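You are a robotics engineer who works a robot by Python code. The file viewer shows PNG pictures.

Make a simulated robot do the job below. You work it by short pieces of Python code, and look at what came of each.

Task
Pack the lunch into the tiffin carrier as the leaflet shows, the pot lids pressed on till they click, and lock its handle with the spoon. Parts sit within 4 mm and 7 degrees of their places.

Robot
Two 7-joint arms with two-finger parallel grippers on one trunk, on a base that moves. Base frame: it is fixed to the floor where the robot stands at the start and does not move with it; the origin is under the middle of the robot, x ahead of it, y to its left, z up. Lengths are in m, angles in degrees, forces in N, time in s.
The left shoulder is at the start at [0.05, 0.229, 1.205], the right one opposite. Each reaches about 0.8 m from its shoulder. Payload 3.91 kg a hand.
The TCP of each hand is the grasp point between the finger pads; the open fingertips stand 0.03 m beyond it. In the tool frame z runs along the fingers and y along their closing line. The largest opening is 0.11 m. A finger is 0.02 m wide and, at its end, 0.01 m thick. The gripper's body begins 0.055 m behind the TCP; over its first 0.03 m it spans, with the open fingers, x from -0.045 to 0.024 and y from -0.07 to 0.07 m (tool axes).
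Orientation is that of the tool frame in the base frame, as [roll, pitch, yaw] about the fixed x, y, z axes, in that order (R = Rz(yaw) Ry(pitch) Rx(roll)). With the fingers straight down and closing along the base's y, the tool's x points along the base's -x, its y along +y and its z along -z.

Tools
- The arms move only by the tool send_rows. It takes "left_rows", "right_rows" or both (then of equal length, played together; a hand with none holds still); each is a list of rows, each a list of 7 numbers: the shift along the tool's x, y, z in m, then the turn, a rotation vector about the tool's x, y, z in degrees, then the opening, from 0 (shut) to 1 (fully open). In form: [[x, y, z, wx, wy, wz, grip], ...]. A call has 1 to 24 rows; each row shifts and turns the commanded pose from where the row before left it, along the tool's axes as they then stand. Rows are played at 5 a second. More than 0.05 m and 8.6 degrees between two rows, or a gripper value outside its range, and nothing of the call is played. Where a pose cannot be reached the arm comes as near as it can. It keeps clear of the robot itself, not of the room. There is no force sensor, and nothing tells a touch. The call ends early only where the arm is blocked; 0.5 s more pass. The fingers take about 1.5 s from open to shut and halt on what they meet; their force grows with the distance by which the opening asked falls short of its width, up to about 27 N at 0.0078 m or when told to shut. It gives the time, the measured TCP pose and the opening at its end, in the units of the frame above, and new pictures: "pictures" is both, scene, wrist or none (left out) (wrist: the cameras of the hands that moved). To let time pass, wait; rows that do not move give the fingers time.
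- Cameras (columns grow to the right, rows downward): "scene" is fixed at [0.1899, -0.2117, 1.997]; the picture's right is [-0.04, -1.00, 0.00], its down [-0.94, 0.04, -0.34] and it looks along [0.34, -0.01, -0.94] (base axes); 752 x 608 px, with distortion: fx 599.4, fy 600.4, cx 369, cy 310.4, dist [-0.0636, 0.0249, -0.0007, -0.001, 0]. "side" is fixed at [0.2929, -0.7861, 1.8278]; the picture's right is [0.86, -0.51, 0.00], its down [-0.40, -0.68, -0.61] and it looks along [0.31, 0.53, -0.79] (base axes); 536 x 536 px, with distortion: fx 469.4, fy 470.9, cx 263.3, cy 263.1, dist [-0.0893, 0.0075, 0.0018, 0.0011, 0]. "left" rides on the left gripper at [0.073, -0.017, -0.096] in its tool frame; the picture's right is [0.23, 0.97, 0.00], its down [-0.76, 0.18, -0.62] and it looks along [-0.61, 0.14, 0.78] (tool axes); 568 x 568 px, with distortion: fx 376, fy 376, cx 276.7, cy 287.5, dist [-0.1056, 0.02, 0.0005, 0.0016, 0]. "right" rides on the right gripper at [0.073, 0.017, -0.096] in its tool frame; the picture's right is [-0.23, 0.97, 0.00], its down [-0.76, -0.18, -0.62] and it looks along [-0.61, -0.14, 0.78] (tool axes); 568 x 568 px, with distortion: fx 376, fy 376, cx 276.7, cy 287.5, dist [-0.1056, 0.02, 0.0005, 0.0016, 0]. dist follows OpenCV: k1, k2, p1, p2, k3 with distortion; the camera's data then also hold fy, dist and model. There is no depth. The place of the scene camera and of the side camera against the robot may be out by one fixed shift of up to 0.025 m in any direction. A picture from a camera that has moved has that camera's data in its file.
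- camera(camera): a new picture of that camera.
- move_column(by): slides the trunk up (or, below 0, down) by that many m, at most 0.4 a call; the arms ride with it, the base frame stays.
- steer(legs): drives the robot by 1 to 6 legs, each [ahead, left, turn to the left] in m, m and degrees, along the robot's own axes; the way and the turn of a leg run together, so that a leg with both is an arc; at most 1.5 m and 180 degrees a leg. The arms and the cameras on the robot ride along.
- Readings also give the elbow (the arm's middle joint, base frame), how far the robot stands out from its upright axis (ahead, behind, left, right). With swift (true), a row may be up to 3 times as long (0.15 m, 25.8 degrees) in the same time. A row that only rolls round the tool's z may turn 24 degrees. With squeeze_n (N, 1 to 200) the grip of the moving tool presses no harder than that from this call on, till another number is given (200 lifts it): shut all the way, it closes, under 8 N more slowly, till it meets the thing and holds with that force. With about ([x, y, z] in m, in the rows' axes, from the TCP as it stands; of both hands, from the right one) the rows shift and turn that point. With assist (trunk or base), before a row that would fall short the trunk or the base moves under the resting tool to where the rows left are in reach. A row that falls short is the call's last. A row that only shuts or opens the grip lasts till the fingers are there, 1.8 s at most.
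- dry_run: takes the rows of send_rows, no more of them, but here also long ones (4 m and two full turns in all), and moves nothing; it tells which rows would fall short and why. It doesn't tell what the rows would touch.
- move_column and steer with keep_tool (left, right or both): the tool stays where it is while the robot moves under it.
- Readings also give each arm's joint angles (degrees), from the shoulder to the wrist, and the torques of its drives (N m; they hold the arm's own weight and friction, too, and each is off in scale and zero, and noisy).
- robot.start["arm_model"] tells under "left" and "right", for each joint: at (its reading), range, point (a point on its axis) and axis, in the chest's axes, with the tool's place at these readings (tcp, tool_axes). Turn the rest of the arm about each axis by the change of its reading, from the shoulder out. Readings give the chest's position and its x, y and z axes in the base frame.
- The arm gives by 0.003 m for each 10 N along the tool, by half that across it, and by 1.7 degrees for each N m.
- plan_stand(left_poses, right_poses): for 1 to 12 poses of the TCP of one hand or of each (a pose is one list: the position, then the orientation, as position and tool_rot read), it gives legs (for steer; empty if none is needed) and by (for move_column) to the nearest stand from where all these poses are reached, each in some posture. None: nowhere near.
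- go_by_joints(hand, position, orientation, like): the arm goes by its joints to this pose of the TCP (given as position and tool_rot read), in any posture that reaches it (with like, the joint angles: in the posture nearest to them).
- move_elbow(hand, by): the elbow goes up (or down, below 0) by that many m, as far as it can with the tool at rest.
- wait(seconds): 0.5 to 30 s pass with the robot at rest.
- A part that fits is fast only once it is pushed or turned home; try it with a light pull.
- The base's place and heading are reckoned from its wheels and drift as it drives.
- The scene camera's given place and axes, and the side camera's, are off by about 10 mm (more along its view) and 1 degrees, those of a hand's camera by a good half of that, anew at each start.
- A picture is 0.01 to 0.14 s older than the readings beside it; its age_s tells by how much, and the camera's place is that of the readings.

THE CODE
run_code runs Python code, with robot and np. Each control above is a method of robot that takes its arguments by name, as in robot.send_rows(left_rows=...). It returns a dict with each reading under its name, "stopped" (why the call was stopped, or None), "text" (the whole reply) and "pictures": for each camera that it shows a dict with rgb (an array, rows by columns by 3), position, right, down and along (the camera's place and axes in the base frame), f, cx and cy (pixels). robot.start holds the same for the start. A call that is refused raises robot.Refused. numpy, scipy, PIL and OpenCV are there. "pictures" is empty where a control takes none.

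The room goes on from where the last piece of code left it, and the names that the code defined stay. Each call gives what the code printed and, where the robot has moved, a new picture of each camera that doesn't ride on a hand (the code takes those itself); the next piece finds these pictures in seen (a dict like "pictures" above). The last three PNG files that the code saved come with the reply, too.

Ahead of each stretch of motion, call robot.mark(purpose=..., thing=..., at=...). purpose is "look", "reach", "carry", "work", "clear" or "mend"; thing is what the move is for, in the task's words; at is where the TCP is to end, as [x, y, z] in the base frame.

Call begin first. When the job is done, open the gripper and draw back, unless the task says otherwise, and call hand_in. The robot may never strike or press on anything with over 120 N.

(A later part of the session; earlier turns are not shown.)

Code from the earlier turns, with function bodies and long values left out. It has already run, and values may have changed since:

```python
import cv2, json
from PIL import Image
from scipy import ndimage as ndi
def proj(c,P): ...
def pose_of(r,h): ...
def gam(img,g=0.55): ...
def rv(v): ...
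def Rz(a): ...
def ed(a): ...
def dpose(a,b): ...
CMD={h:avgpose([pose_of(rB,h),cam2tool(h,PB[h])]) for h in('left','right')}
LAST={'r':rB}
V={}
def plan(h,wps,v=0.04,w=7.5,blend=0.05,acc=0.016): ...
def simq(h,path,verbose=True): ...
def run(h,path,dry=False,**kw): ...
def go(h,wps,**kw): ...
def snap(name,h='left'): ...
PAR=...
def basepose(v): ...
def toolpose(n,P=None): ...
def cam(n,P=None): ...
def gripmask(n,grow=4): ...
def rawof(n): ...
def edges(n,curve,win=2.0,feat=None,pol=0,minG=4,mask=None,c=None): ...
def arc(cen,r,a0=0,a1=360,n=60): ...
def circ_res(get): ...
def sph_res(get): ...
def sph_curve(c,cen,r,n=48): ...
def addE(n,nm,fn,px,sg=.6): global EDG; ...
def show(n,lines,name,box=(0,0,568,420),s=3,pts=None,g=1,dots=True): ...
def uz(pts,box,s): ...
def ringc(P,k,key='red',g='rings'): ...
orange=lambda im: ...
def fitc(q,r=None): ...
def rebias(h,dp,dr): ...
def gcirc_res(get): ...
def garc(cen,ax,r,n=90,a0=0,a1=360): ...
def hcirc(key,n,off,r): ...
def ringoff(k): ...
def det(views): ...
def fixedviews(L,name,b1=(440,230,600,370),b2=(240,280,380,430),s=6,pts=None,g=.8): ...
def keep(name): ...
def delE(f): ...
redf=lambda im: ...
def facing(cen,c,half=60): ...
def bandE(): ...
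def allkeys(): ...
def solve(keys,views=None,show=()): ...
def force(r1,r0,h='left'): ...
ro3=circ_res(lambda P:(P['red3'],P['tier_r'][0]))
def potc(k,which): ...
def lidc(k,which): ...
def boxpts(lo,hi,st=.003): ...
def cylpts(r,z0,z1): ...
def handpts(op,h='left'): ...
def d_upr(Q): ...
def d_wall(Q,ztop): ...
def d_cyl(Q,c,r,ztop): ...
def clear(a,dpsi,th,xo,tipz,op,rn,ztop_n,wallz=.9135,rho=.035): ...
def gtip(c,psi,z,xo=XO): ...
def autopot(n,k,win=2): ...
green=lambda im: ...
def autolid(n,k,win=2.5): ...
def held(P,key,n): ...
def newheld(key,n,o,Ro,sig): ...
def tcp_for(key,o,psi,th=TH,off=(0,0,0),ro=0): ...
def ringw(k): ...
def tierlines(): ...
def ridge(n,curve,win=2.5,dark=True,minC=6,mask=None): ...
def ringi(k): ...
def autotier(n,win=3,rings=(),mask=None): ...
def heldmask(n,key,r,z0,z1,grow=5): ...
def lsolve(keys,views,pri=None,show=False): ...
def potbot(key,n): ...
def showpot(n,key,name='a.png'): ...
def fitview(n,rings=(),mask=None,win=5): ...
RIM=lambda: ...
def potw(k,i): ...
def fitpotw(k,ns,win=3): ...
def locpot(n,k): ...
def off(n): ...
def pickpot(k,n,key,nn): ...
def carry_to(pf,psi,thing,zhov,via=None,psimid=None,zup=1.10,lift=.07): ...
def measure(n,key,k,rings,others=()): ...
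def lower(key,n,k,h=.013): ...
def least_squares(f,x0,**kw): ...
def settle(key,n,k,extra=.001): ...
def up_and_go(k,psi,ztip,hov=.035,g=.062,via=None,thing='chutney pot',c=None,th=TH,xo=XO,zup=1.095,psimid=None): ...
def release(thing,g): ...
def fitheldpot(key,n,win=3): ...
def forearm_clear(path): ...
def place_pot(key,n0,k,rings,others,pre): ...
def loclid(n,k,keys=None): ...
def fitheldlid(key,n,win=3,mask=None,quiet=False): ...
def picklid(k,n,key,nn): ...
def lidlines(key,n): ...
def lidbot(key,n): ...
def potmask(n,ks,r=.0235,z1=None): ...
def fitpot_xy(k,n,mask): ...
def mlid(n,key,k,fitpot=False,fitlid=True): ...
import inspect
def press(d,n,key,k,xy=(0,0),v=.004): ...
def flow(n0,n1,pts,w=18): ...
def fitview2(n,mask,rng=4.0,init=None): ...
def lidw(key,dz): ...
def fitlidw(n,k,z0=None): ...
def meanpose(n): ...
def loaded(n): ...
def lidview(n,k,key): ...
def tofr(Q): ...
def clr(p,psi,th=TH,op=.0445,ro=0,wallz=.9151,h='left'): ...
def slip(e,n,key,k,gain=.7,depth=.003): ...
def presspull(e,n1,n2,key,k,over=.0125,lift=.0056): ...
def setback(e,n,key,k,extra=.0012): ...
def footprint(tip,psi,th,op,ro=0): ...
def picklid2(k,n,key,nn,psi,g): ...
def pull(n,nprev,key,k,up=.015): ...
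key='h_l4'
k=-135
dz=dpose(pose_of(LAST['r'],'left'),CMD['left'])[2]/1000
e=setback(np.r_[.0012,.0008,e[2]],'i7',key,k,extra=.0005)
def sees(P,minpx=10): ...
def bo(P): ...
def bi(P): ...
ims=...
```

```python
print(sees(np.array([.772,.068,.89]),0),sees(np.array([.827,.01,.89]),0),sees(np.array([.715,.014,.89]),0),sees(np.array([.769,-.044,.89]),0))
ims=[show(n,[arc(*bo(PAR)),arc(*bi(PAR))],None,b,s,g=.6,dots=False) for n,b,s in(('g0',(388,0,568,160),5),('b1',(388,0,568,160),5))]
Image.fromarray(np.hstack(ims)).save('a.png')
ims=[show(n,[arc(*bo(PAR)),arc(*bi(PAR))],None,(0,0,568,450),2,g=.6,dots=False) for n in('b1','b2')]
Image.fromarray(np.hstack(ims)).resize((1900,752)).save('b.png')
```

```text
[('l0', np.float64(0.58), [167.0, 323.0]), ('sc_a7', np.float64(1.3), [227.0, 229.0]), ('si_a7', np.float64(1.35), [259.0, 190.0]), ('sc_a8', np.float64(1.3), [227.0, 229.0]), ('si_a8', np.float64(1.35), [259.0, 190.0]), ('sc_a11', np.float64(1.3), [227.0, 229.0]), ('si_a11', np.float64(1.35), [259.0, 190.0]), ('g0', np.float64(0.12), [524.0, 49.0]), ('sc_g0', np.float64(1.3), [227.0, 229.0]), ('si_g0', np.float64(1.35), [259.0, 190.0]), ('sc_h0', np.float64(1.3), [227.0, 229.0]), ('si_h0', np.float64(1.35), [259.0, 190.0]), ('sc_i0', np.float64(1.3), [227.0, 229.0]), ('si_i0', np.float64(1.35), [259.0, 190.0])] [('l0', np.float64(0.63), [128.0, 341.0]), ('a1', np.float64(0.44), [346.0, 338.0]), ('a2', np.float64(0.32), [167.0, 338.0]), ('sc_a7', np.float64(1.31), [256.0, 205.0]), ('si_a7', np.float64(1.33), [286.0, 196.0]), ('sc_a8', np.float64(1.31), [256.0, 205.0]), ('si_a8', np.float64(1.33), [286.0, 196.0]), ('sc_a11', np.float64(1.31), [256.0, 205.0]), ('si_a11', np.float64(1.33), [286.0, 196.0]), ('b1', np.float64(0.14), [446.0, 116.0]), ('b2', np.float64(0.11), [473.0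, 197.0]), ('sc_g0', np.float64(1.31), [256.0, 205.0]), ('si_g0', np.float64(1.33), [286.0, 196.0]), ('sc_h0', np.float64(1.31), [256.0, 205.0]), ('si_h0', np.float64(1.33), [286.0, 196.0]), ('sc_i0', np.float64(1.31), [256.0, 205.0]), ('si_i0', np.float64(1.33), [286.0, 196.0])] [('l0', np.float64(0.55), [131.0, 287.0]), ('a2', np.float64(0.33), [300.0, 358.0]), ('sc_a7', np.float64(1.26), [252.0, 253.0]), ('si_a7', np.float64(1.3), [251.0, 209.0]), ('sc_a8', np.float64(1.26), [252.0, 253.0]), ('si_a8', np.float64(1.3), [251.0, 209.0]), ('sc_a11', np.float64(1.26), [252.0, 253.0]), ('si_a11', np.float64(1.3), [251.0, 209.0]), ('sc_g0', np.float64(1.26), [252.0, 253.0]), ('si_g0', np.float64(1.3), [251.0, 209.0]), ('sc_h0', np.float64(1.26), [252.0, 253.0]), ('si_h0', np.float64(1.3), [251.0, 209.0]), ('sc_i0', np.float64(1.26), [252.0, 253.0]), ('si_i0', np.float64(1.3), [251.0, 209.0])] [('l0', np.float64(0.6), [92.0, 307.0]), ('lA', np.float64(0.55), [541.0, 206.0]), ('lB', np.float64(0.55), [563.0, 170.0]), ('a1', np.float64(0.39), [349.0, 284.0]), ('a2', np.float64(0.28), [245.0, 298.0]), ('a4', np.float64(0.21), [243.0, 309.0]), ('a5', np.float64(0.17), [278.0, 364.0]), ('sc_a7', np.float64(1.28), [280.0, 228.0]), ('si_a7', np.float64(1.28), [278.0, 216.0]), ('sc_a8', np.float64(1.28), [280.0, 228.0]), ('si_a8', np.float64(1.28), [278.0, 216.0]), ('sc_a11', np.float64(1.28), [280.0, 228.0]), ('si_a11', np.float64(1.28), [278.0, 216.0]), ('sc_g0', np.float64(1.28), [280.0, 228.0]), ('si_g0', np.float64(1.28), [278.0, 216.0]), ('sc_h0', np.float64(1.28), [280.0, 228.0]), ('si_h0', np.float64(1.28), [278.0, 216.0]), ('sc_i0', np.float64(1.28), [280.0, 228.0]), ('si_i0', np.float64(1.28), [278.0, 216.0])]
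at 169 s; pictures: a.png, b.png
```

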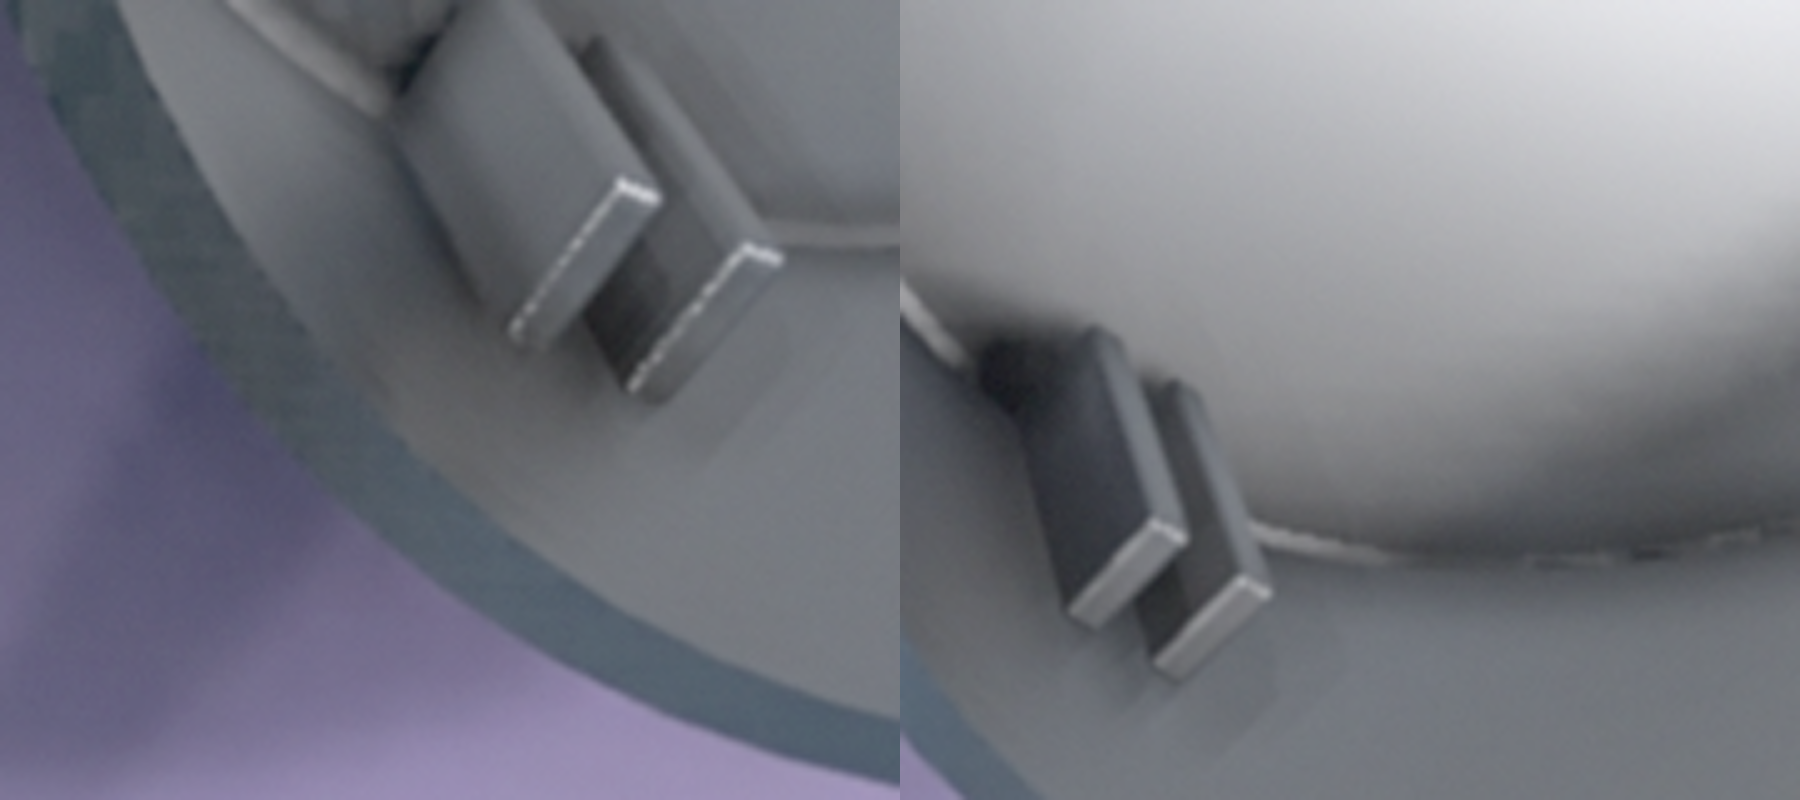

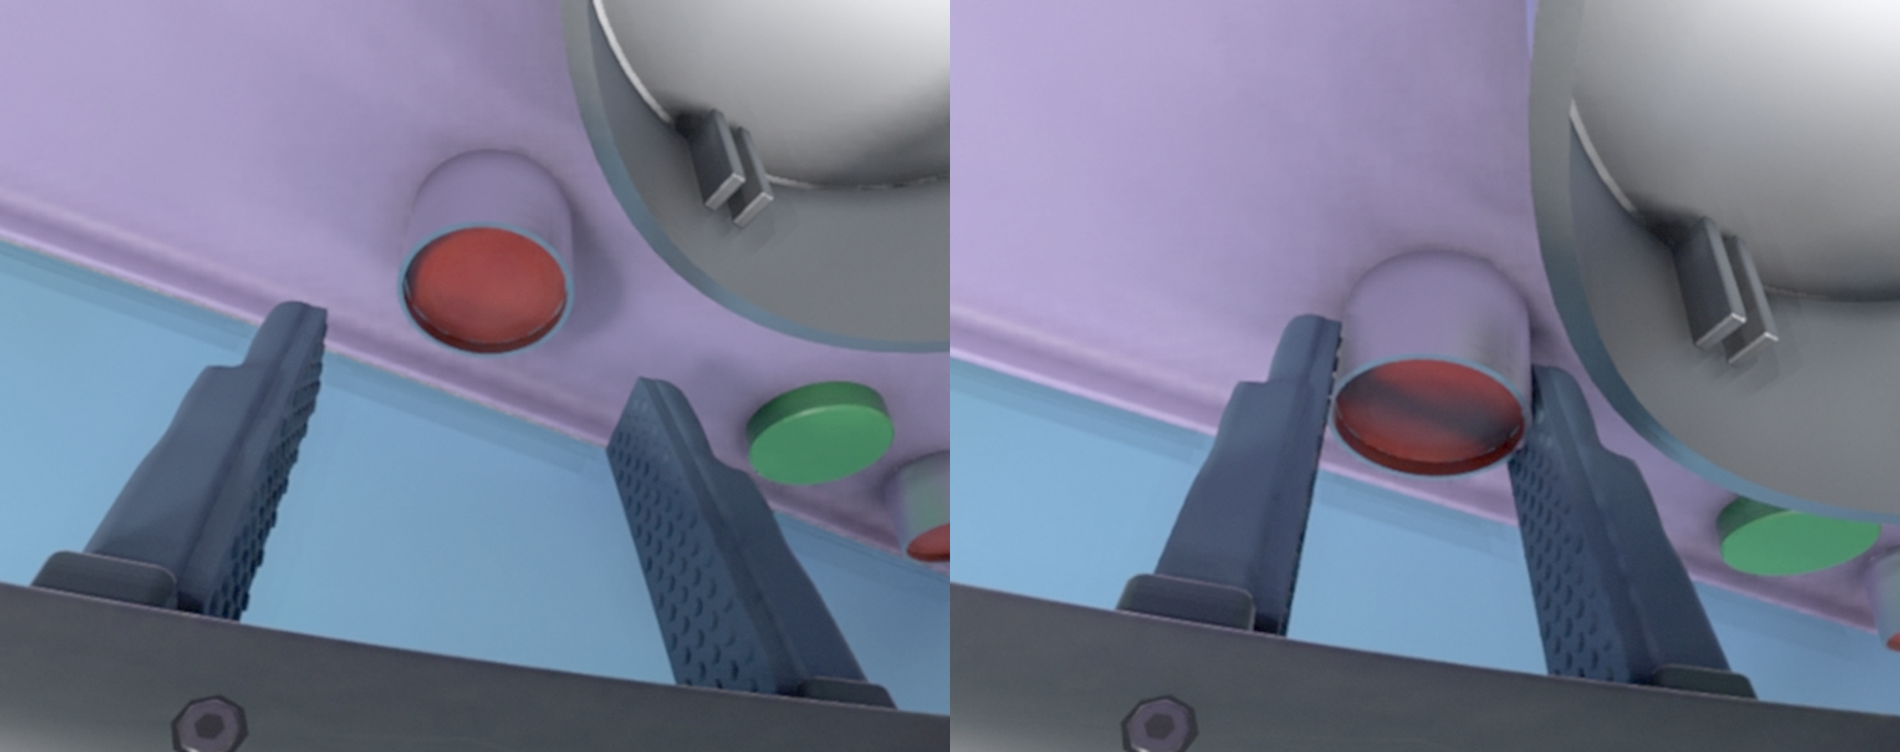

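```python
def cv5(X,Y,x0=388,y0=0,s=5): return (x0+(X+.5)/s-.5,y0+(Y+.5)/s-.5)
# rib params: yaw(rad), r_in, half gap, width, top below rim, floor below rim
PAR['rib']=np.array([.052,.002,.002,.024,.0445]);PAR['byaw']=np.array([np.radians(-2.)])
def ribpt(P,kq,s,end,side,top=True):
    ri,hg,w,dz,fl=P['rib'];t=s*(hg+(w if side else 0));r=ri if end=='i' else np.sqrt(.0613**2-t*t)
    a=90*kq;return r*ed(a)+t*ed(a+90)-[0,0,dz if top else fl]
RO={'g0':[((1,-1,'i',1),cv5(619,180)),((1,-1,'i',0),cv5(660,195)),((1,-1,'o',1),cv5(508,332)),((1,-1,'o',0),cv5(543,350)),((1,1,'i',0),cv5(746,243)),((1,1,'i',1),cv5(783,258)),((1,1,'o',0),cv5(626,388)),((1,1,'o',1),cv5(660,405)),((1,1,'i',0,False),cv5(594,37))],
 'b1':[((0,-1,'i',1),cv5(252,518)),((0,-1,'i',0),cv5(287,537)),((0,-1,'o',1),cv5(166,611)),((0,-1,'o',0),cv5(198,630)),((0,1,'i',0),cv5(341,574)),((0,1,'i',1),cv5(373,594)),((0,1,'o',0),cv5(252,664)),((0,1,'o',1),cv5(282,683)),((0,-1,'i',1,False),cv5(188,326)),((0,1,'i',0,False),cv5(270,378))]}
bof=circ_res(bo);bif=circ_res(bi)
views=['a1','a2','b1','b2','g0']
for w in(5,3,1.5):
    for n in views:
        for nm,fn,g in(('blue_o',bof,bo),('blue_i',bif,bi)):
            px=edges(n,arc(*g(PAR),n=160),w if n in('b1','b2','g0') else 1.2)
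            if len(px)>3: addE(n,nm,fn,px)
    lsolve(['blue'],views,show=True)
def ribpri(P):
    r=[]
    for n,L in RO.items():
        c=cam(n,P);pts=np.array([P['blue']+rv(np.array([0,0,P['byaw'][0]]))@ribpt(P,*a) for a,u in L]);r.append(((proj(c,pts)-np.array([u for a,u in L]))/.6).ravel())
    return np.concatenate(r)
lsolve(['blue','rib','byaw','v_g0','v_b1'],views,pri=ribpri,show=True);print(np.degrees(PAR['byaw']),ribpri(PAR).round(1));det(['g0','b1','b2','a2'])
```

```text
blue [770.91  12.43 915.21] +- [0.05 0.04 0.07]
blue [770.89  12.42 915.23] +- [0.05 0.04 0.07]
blue [770.89  12.38 915.18] +- [0.04 0.03 0.07]
blue [770.36  11.92 915.74] +- [0.1  0.09 0.11]
rib [53.5   2.46  2.4  23.4  47.09] +- [0.07 0.07 0.11 0.21 0.37]
byaw [-53.99] +- [2.63]
v_g0 [ 0.01 -0.85  1.51  3.55 -0.99  1.12] +- [0.12 0.14 0.22 1.51 1.4  1.21]
v_b1 [-0.35 -0.47  0.97  5.2  -0.08  2.34] +- [0.12 0.09 0.2  1.21 0.97 0.91]
[-3.09344437] [-0.7 -0.1 -0.3  1.6 -1.1 -0.6  0.1  0.2 -0.9 -1.   0.2  0.4 -0.6 -0.5  1.7 -1.3  1.6 -1.3  1.   0.6 -0.8  0.4  0.4  1.  -1.2  0.9  0.7  0.4 -0.7 -0.3 -0.
  0.8 -0.3 -0.6  1.  -0.2  0.5 -0.1]
a2 red_o 40 mean 0.07 rms 0.31
a2 red_i 37 mean -0.08 rms 0.23
a2 ring-45 9 mean 0.38 rms 0.81
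a2 ring-135 7 mean 0.21 rms 0.81
a2 ring45 8 mean -0.06 rms 0.23
a2 ring135 7 mean -0.2 rms 0.71
a2 floor 6 mean 0.05 rms 0.5
a2 O3 16 mean 0.36 rms 0.66
b1 R2o 23 mean 0.37 rms 0.52
b1 R2i 40 mean 0.21 rms 0.32
b1 G2t 21 mean 0.12 rms 0.4
b1 G2b 18 mean 0.63 rms 0.78
g0 G3t 24 mean 0.12 rms 0.15
g0 G3b 18 mean 0.53 rms 0.57
a2 blue_o 36 mean 0.25 rms 0.34
a2 blue_i 40 mean 0.09 rms 0.24
b1 blue_o 41 mean 0.01 rms 0.32
b1 blue_i 37 mean 0.23 rms 0.39
b2 blue_o 37 mean -0.09 rms 0.27
b2 blue_i 32 mean 0.15 rms 0.2
g0 blue_o 10 mean -0.03 rms 0.24
g0 blue_i 7 mean 0.27 rms 0.28
at 169 s; pictures: none, as the robot has not moved
```

```python
import types
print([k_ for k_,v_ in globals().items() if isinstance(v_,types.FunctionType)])
print(PAR['h_a7'][:3]*1000,np.degrees(PAR['h_a7'][3:]),PAR['band'],PAR['fr'],PAR['fr_r'],PAR['redfloor'])
for n in('a4','a5','a6','a7','a8','a9','a10','a11'):
    p,R=toolpose(n);print(n,p.round(4),V[n]['op'],np.degrees(np.arctan2(R[1,0],R[0,0])).round(1),np.degrees(R[2,:2]).round(2))
Image.fromarray(np.vstack([np.hstack([gam(rawof(n),.8) for n in r]) for r in(('a5','a6','a7'),('a8','a9','a10'))])).save('a.png')
```

```text
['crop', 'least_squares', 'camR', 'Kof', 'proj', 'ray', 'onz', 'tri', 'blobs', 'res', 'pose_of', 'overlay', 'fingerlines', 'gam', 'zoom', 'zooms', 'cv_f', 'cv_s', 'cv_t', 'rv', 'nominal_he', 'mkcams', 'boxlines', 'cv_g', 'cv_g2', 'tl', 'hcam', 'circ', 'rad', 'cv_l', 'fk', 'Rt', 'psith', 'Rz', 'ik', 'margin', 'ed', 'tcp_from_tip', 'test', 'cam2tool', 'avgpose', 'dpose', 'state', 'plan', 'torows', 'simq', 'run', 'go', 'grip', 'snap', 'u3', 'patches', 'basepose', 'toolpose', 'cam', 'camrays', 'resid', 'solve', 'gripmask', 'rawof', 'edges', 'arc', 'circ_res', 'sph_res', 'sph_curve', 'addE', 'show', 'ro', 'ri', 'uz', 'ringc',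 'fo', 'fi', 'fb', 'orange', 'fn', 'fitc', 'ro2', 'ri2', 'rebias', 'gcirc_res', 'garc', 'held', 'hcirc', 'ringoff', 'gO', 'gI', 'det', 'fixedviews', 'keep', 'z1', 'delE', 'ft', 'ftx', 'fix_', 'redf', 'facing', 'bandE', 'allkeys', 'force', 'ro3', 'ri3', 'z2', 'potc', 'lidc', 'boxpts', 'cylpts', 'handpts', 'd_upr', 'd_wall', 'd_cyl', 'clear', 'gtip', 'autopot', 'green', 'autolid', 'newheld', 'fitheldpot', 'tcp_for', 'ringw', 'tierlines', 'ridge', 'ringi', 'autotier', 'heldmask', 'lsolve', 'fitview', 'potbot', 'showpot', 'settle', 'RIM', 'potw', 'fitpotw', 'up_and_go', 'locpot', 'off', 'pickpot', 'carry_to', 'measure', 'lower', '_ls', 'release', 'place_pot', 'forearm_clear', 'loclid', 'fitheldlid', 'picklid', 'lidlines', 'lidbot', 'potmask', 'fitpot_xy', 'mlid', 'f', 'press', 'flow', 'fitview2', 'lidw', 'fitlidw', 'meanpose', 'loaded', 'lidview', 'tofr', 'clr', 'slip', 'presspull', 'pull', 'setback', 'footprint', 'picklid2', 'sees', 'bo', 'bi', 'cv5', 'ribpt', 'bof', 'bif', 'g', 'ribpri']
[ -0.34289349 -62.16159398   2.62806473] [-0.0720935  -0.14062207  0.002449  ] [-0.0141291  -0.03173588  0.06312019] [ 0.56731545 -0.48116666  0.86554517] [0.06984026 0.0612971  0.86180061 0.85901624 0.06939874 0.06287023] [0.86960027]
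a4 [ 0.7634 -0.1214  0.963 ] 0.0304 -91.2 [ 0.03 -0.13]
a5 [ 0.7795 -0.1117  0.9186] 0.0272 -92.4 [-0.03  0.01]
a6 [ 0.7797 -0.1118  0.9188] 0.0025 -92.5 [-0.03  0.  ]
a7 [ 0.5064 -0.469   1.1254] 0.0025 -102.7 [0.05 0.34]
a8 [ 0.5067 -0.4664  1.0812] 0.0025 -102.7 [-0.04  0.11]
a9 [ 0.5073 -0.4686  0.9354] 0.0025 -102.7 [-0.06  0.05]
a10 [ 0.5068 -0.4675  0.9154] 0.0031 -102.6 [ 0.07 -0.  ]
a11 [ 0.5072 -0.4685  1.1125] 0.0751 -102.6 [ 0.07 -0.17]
at 169 s; pictures: a.png
```

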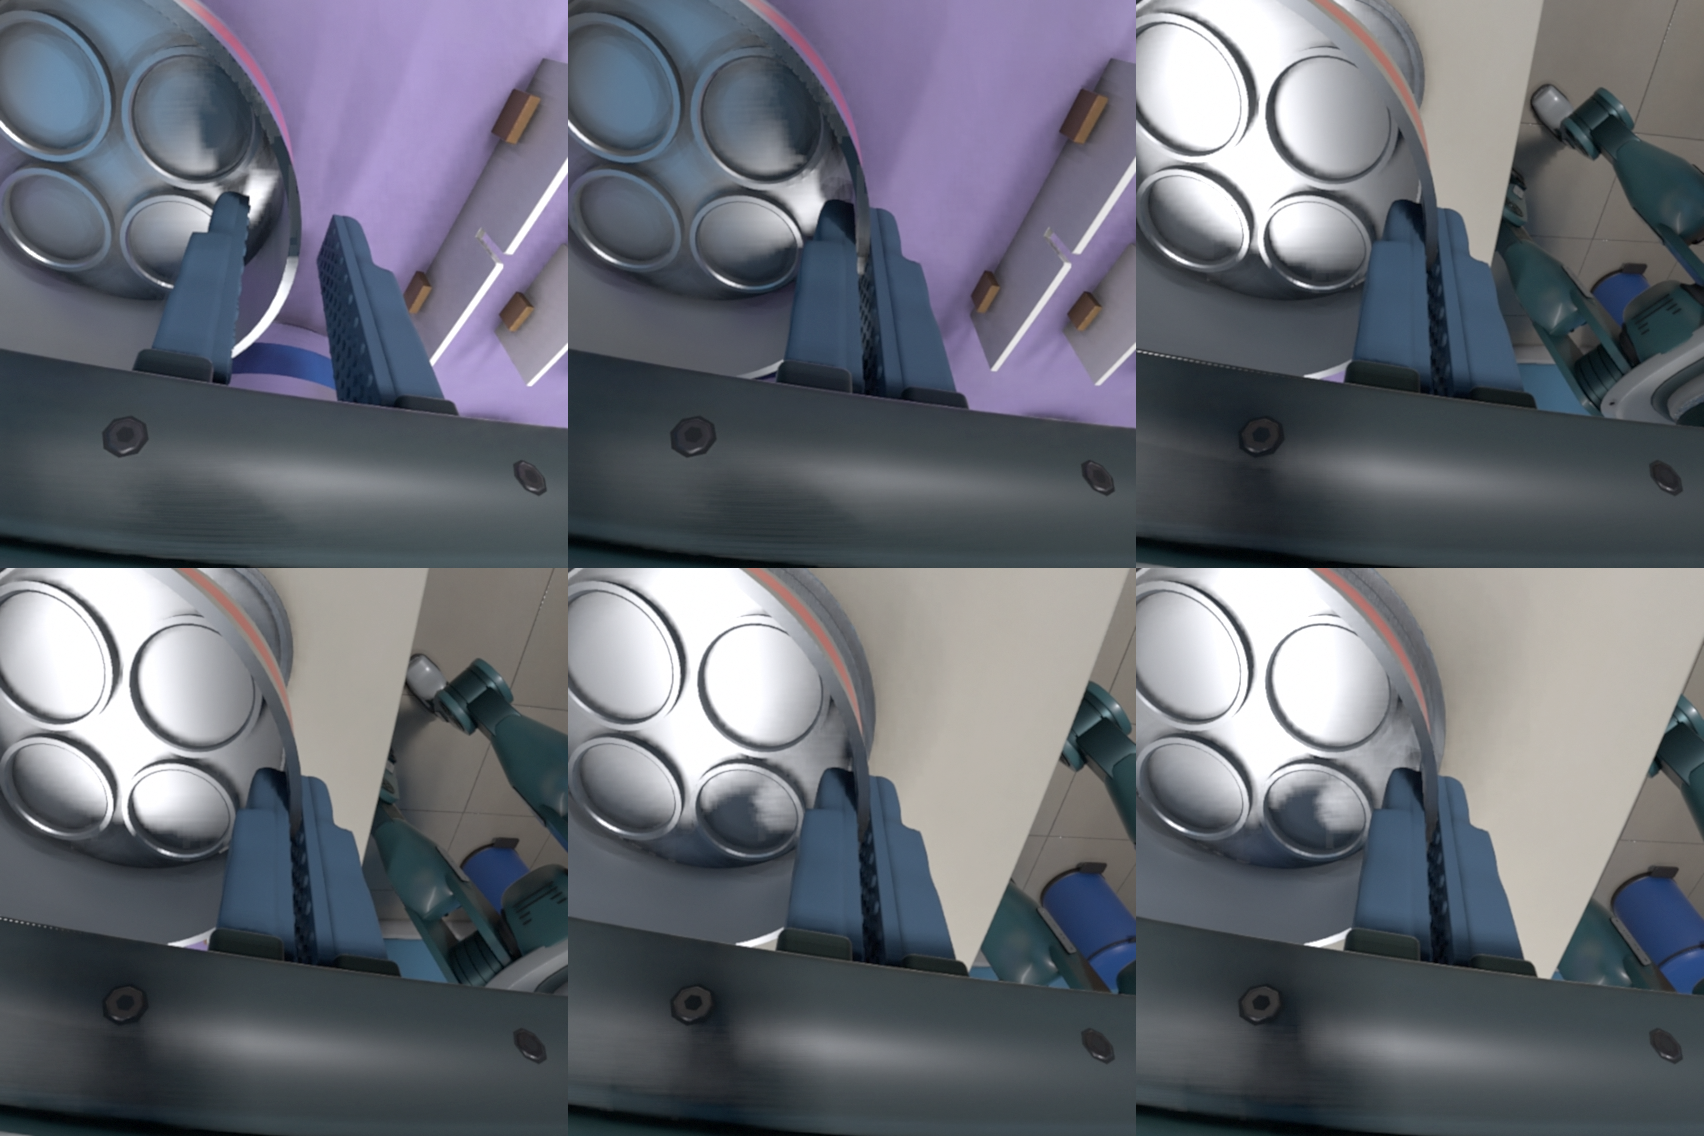

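```python
print(V['a7']['h'],(cam('i7')['position']-toolpose('i7')[0])@toolpose('i7')[1])
RG=.0625
def rimtcp(c,psi,depth=.023): return np.r_[c[:2]+RG*ed(psi-90)[:2],c[2]+.03-depth]
pfb=rimtcp(np.array([.5674,-.4811,.9151+.046]),302.1);print(pfb,clr(pfb,302.1,0,.02,wallz=0))
psi=222.;pe=rimtcp(PAR['blue'],psi)
release('pot lid',.049)
p0=CMD['left'][0]
wps=[dict(p=np.r_[p0[:2],p0[2]+.03],v=.022),dict(p=np.r_[p0[:2],1.095],v=.04,b=.018),dict(p=np.r_[.66,-.2,1.10],psi=180,th=8,g=.034,b=.08),dict(p=pe+[0,0,.09],psi=psi,th=0,b=.04),dict(p=pe+[0,0,.042],v=.025)]
path=plan('left',wps,v=.047,w=8.3,acc=.02);Q=simq('left',path);assert Q[:,6].min()>-168
robot.mark(purpose='reach',thing='blue tier',at=list(map(float,pe)))
run('left',path);snap('j0');PAR['v_j0']=np.zeros(6)
show('j0',[arc(*bo(PAR)),arc(*bi(PAR))],'a.png',(0,0,568,450),3,g=.8);
```

```text
left [ 0.06203697 -0.01761861 -0.08412676]
[ 0.51445488 -0.51431241  0.9681    ] [ 27.   13.8  20.6 938.1]
t=169.4 read-cmd [-0.63 -0.86  1.03 -0.13  0.03  0.26] open 0.0496 q [87.3, 14.4, -106.3, 77.7, -105.4, 58.7, -129.7] chestz 1.207 ["left joints allow a turn about the tool's z of: [40.0, -330.0]"]
rows 20 err 0.0 minmargin [57. 38. 32. 31. 60. 21. 37.] end [ 108.   98. -115.   99.  -93.   84.  -98.]
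t=174.0 read-cmd [-2.34 -0.46  5.16 -0.07 -0.07 -0.2 ] open 0.0345 q [101.8, 97.7, -108.2, 99.4, -92.6, 83.9, -97.8] chestz 1.2031 ["left joints allow a turn about the tool's z of: [70.0, -270.0]"]
j0 cam-cmd [-0.39 -0.09  4.12  0.01  0.07 -0.18]
at 174 s; pictures: scene, side, a.png
```

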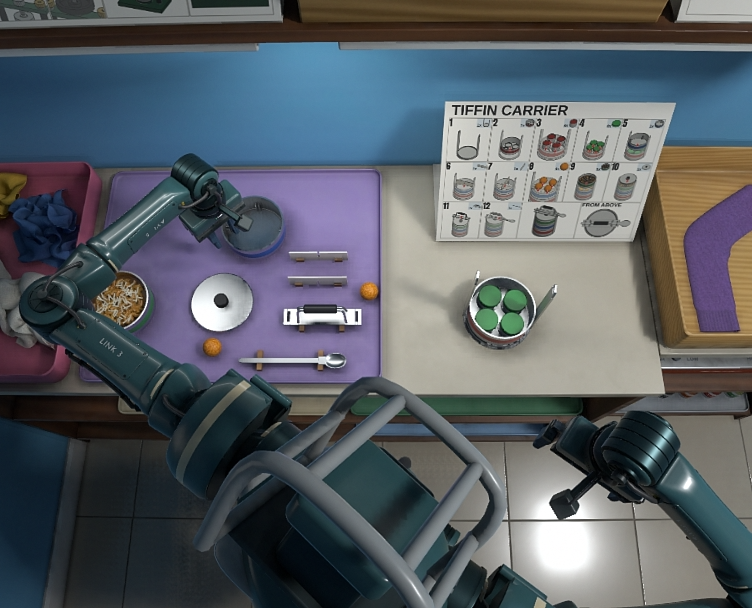

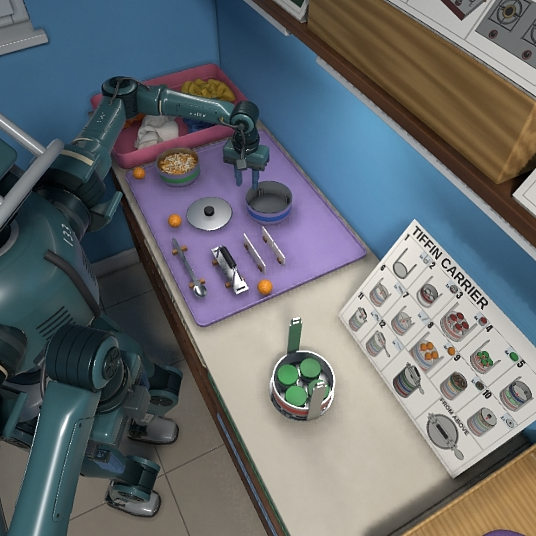

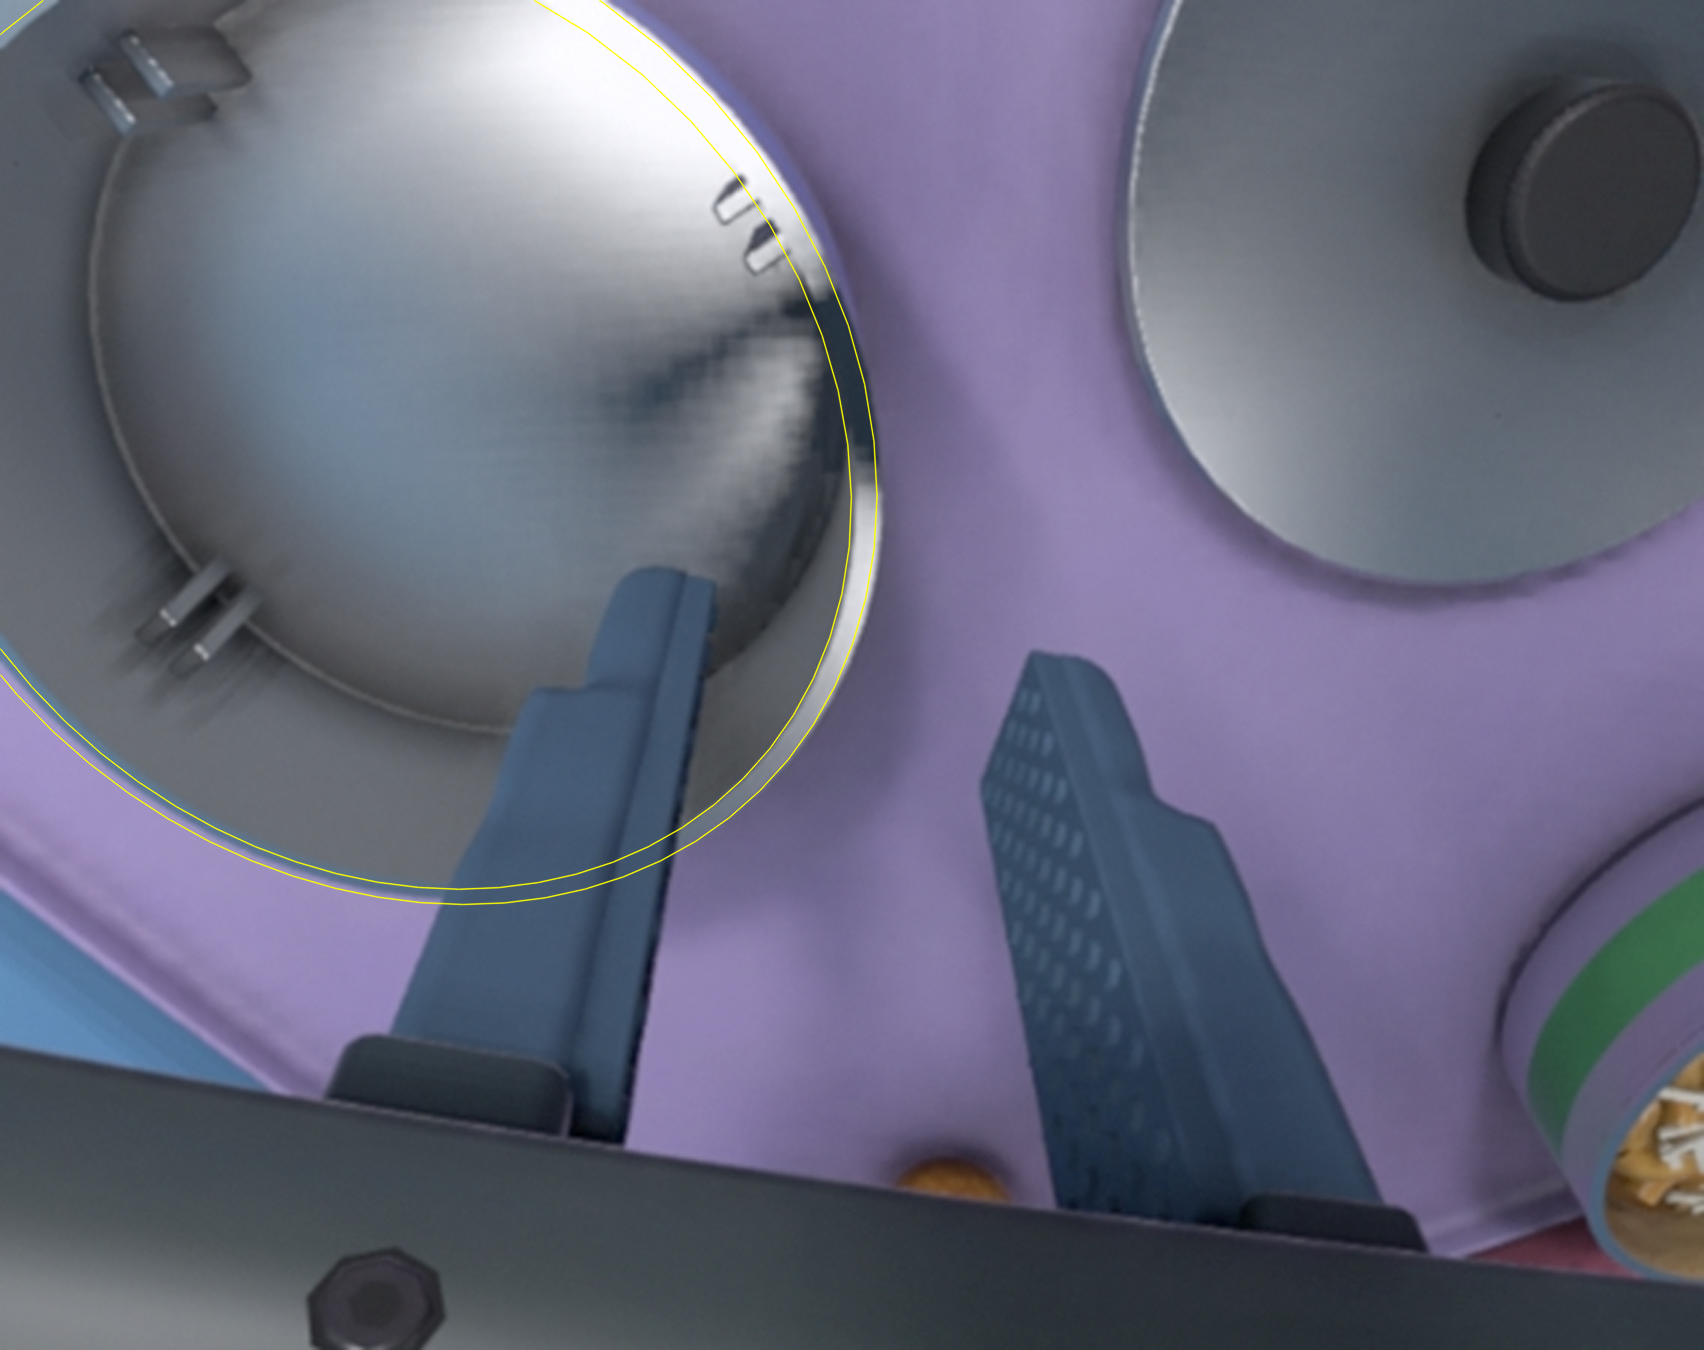

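```python
keep('j0')
def riblines(c,R,P=PAR,ks=range(4),vert=True):
    L=[]
    for kq in ks:
        for s in(-1,1):
            L.append(np.array([c+R@ribpt(P,kq,s,e_,sd) for e_,sd in(('o',0),('i',0),('i',1),('o',1))]))
            if vert:
                for sd in(0,1): L.append(np.array([c+R@ribpt(P,kq,s,'i',sd,t) for t in(True,False)]))
    return L
def dense(L,step=.0005): return np.vstack([np.linspace(a,b,max(2,int(np.linalg.norm(a-b)/step))) for l in L for a,b in zip(l[:-1],l[1:])])
def gradimg(n,s=.6):
    img=cv2.GaussianBlur(rawof(n).astype(np.float32),(0,0),s);return np.sqrt(np.sqrt((cv2.Sobel(img,-1,1,0)**2+cv2.Sobel(img,-1,0,1)**2).sum(2)))
def score(n,G,pts,c=None,mask=None):
    c=cam(n) if c is None else c;u=proj(c,pts);ok=np.all((u>2)&(u<565),1)&(((pts-c['position'])@c['R'])[:,2]>0.55*np.linalg.norm(pts-c['position'],axis=1))
    bad=gripmask(n) if mask is None else mask;ok[ok]&=~bad[u[ok,1].astype(int),u[ok,0].astype(int)]
    return ndi.map_coordinates(G,u[ok][:,::-1].T,order=1).mean()
n='j0'
for w in(4,2,1.5):
    for nm,fn_,g_ in(('blue_o',bof,bo),('blue_i',bif,bi)): addE(n,nm,fn_,edges(n,arc(*g_(PAR),n=160),w))
    lsolve(['v_j0'],[n],show=True)
det([n]);G=gradimg(n);gm=gripmask(n)
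sc=[(a,score(n,G,dense(riblines(PAR['blue'],Rz(a),vert=False)),mask=gm)) for a in np.arange(-6,1,.2)];a=max(sc,key=lambda x:x[1])[0];print(a,np.round([s for _,s in sc],1))
PAR['byaw']=np.array([np.radians(a)])
show(n,[arc(*bo(PAR),n=200),arc(*bi(PAR),n=200)]+riblines(PAR['blue'],Rz(a)),'a.png',(0,0,300,260),6,g=.8,dots=False);
```

```text
v_j0 [ 0.5   0.12 -0.55  0.11  0.05  0.06] +- [0.14 0.2  0.32 1.19 1.18 1.2 ]
v_j0 [ 0.47 -0.17  0.55 -0.   -0.21  0.03] +- [0.13 0.22 0.53 1.2  1.2  1.2 ]
v_j0 [ 0.4  -0.36  1.14 -0.15 -0.34  0.01] +- [0.13 0.19 0.25 1.19 1.21 1.2 ]
j0 blue_o 77 mean -0.03 rms 0.19
j0 blue_i 63 mean -0.02 rms 0.2
-3.599999999999998 [ 9.5  9.2  8.8  8.5  8.4  8.7  9.4  9.9 10.4 11.2 12.2 12.8 12.8 12.5 11.8 11.  10.3  9.9  9.7  9.6  9.6  9.6  9.5  9.3  9.   8.7  8.6  8.3  8.   7.7  7.3
  7.   6.8  6.6  6.6]
at 174 s; pictures: a.png
```

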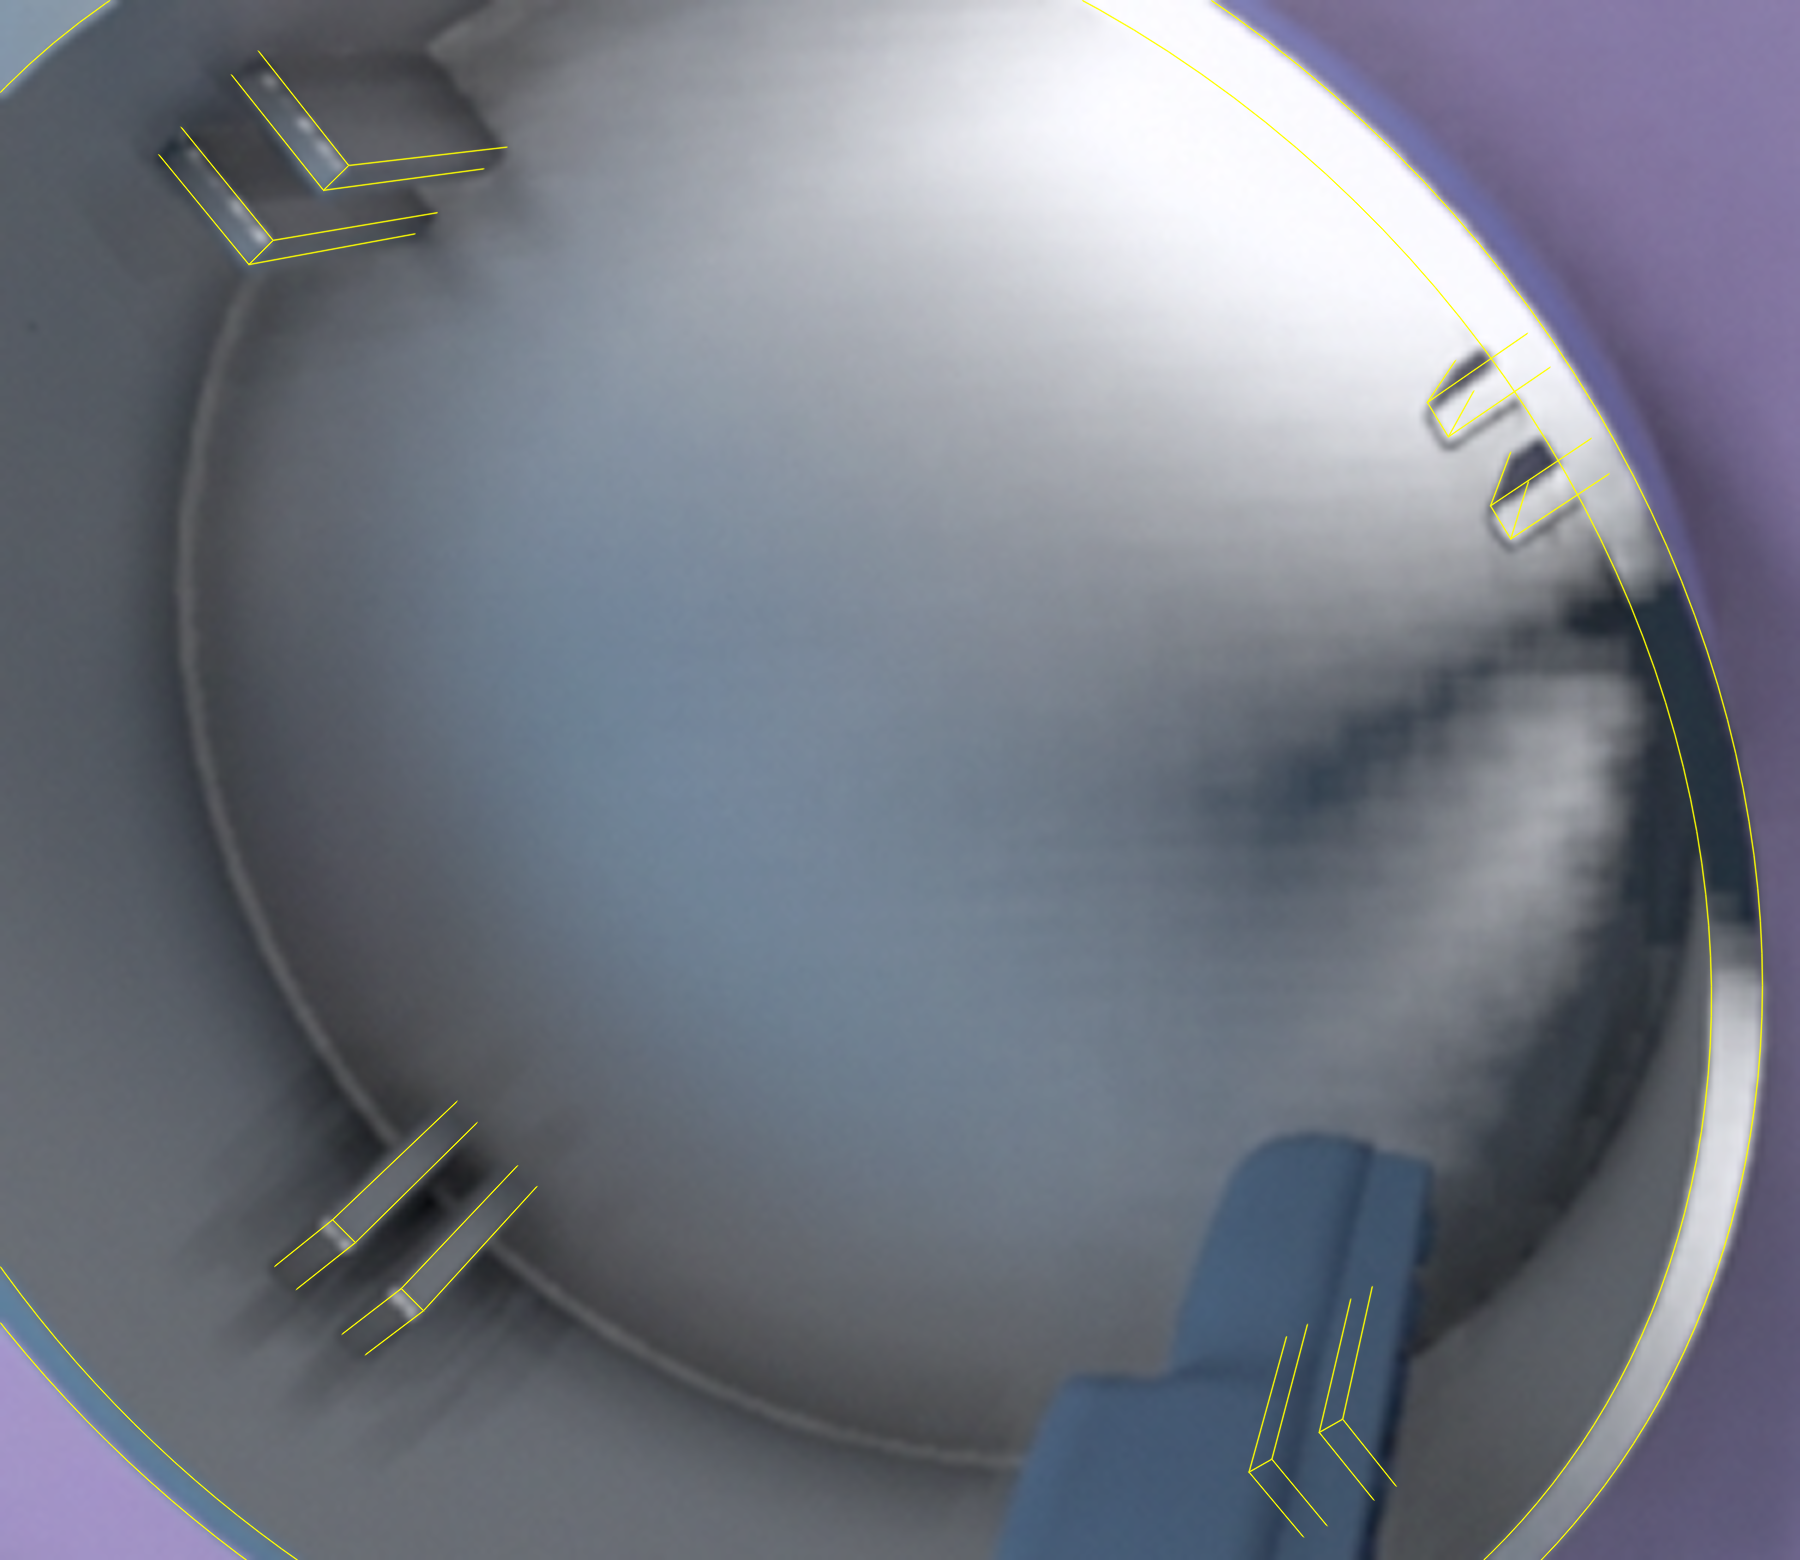

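```python
psi=221.4;pe=rimtcp(PAR['blue'],psi)+off('j0')*[1,1,.7]
r0=LAST['r']
go('left',[dict(p=pe,psi=psi,g=.024,v=.012)]);print('F',force(LAST['r'],r0))
snap('j1');n='j1';PAR['v_j1']=np.zeros(6)
for w in(5,3,1.5):
    for nm,fn_,g_ in(('blue_o',bof,bo),('blue_i',bif,bi)): addE(n,nm,fn_,edges(n,arc(*g_(PAR),n=160),w))
    lsolve(['v_j1'],[n],show=True)
det([n]);p,R=toolpose(n);print(((PAR['blue']-p)@R*1000).round(2))
show(n,[arc(*bo(PAR),n=200),arc(*bi(PAR),n=200)]+riblines(PAR['blue'],Rz(-3.6)),'a.png',(0,0,568,450),3,g=.8);
```

```text
t=175.5 read-cmd [-1.43 -0.65  2.03  0.16  0.27 -0.  ] open 0.0238 q [96.7, 95.4, -112.6, 97.0, -92.6, 74.5, -98.2] chestz 1.2031 ["left joints allow a turn about the tool's z of: [70.0, -270.0]"]
F [ 0.8 -1.3 -0.1]
j1 cam-cmd [-0.61 -0.52  3.32  0.19  0.29  0.09]
v_j1 [ 0.57 -0.75 -0.02  0.18  0.29 -0.01] +- [0.1  0.2  0.41 1.21 1.22 1.2 ]
v_j1 [ 0.53 -0.84  0.23  0.05  0.03 -0.01] +- [0.09 0.18 0.35 1.19 1.18 1.2 ]
v_j1 [ 0.53 -0.83  0.18  0.07  0.06 -0.01] +- [0.09 0.17 0.32 1.19 1.18 1.2 ]
j1 blue_o 42 mean -0.12 rms 0.28
j1 blue_i 37 mean 0.13 rms 0.37
[ -0.15 -61.78   5.76]
at 176 s; pictures: scene, side, a.png
```

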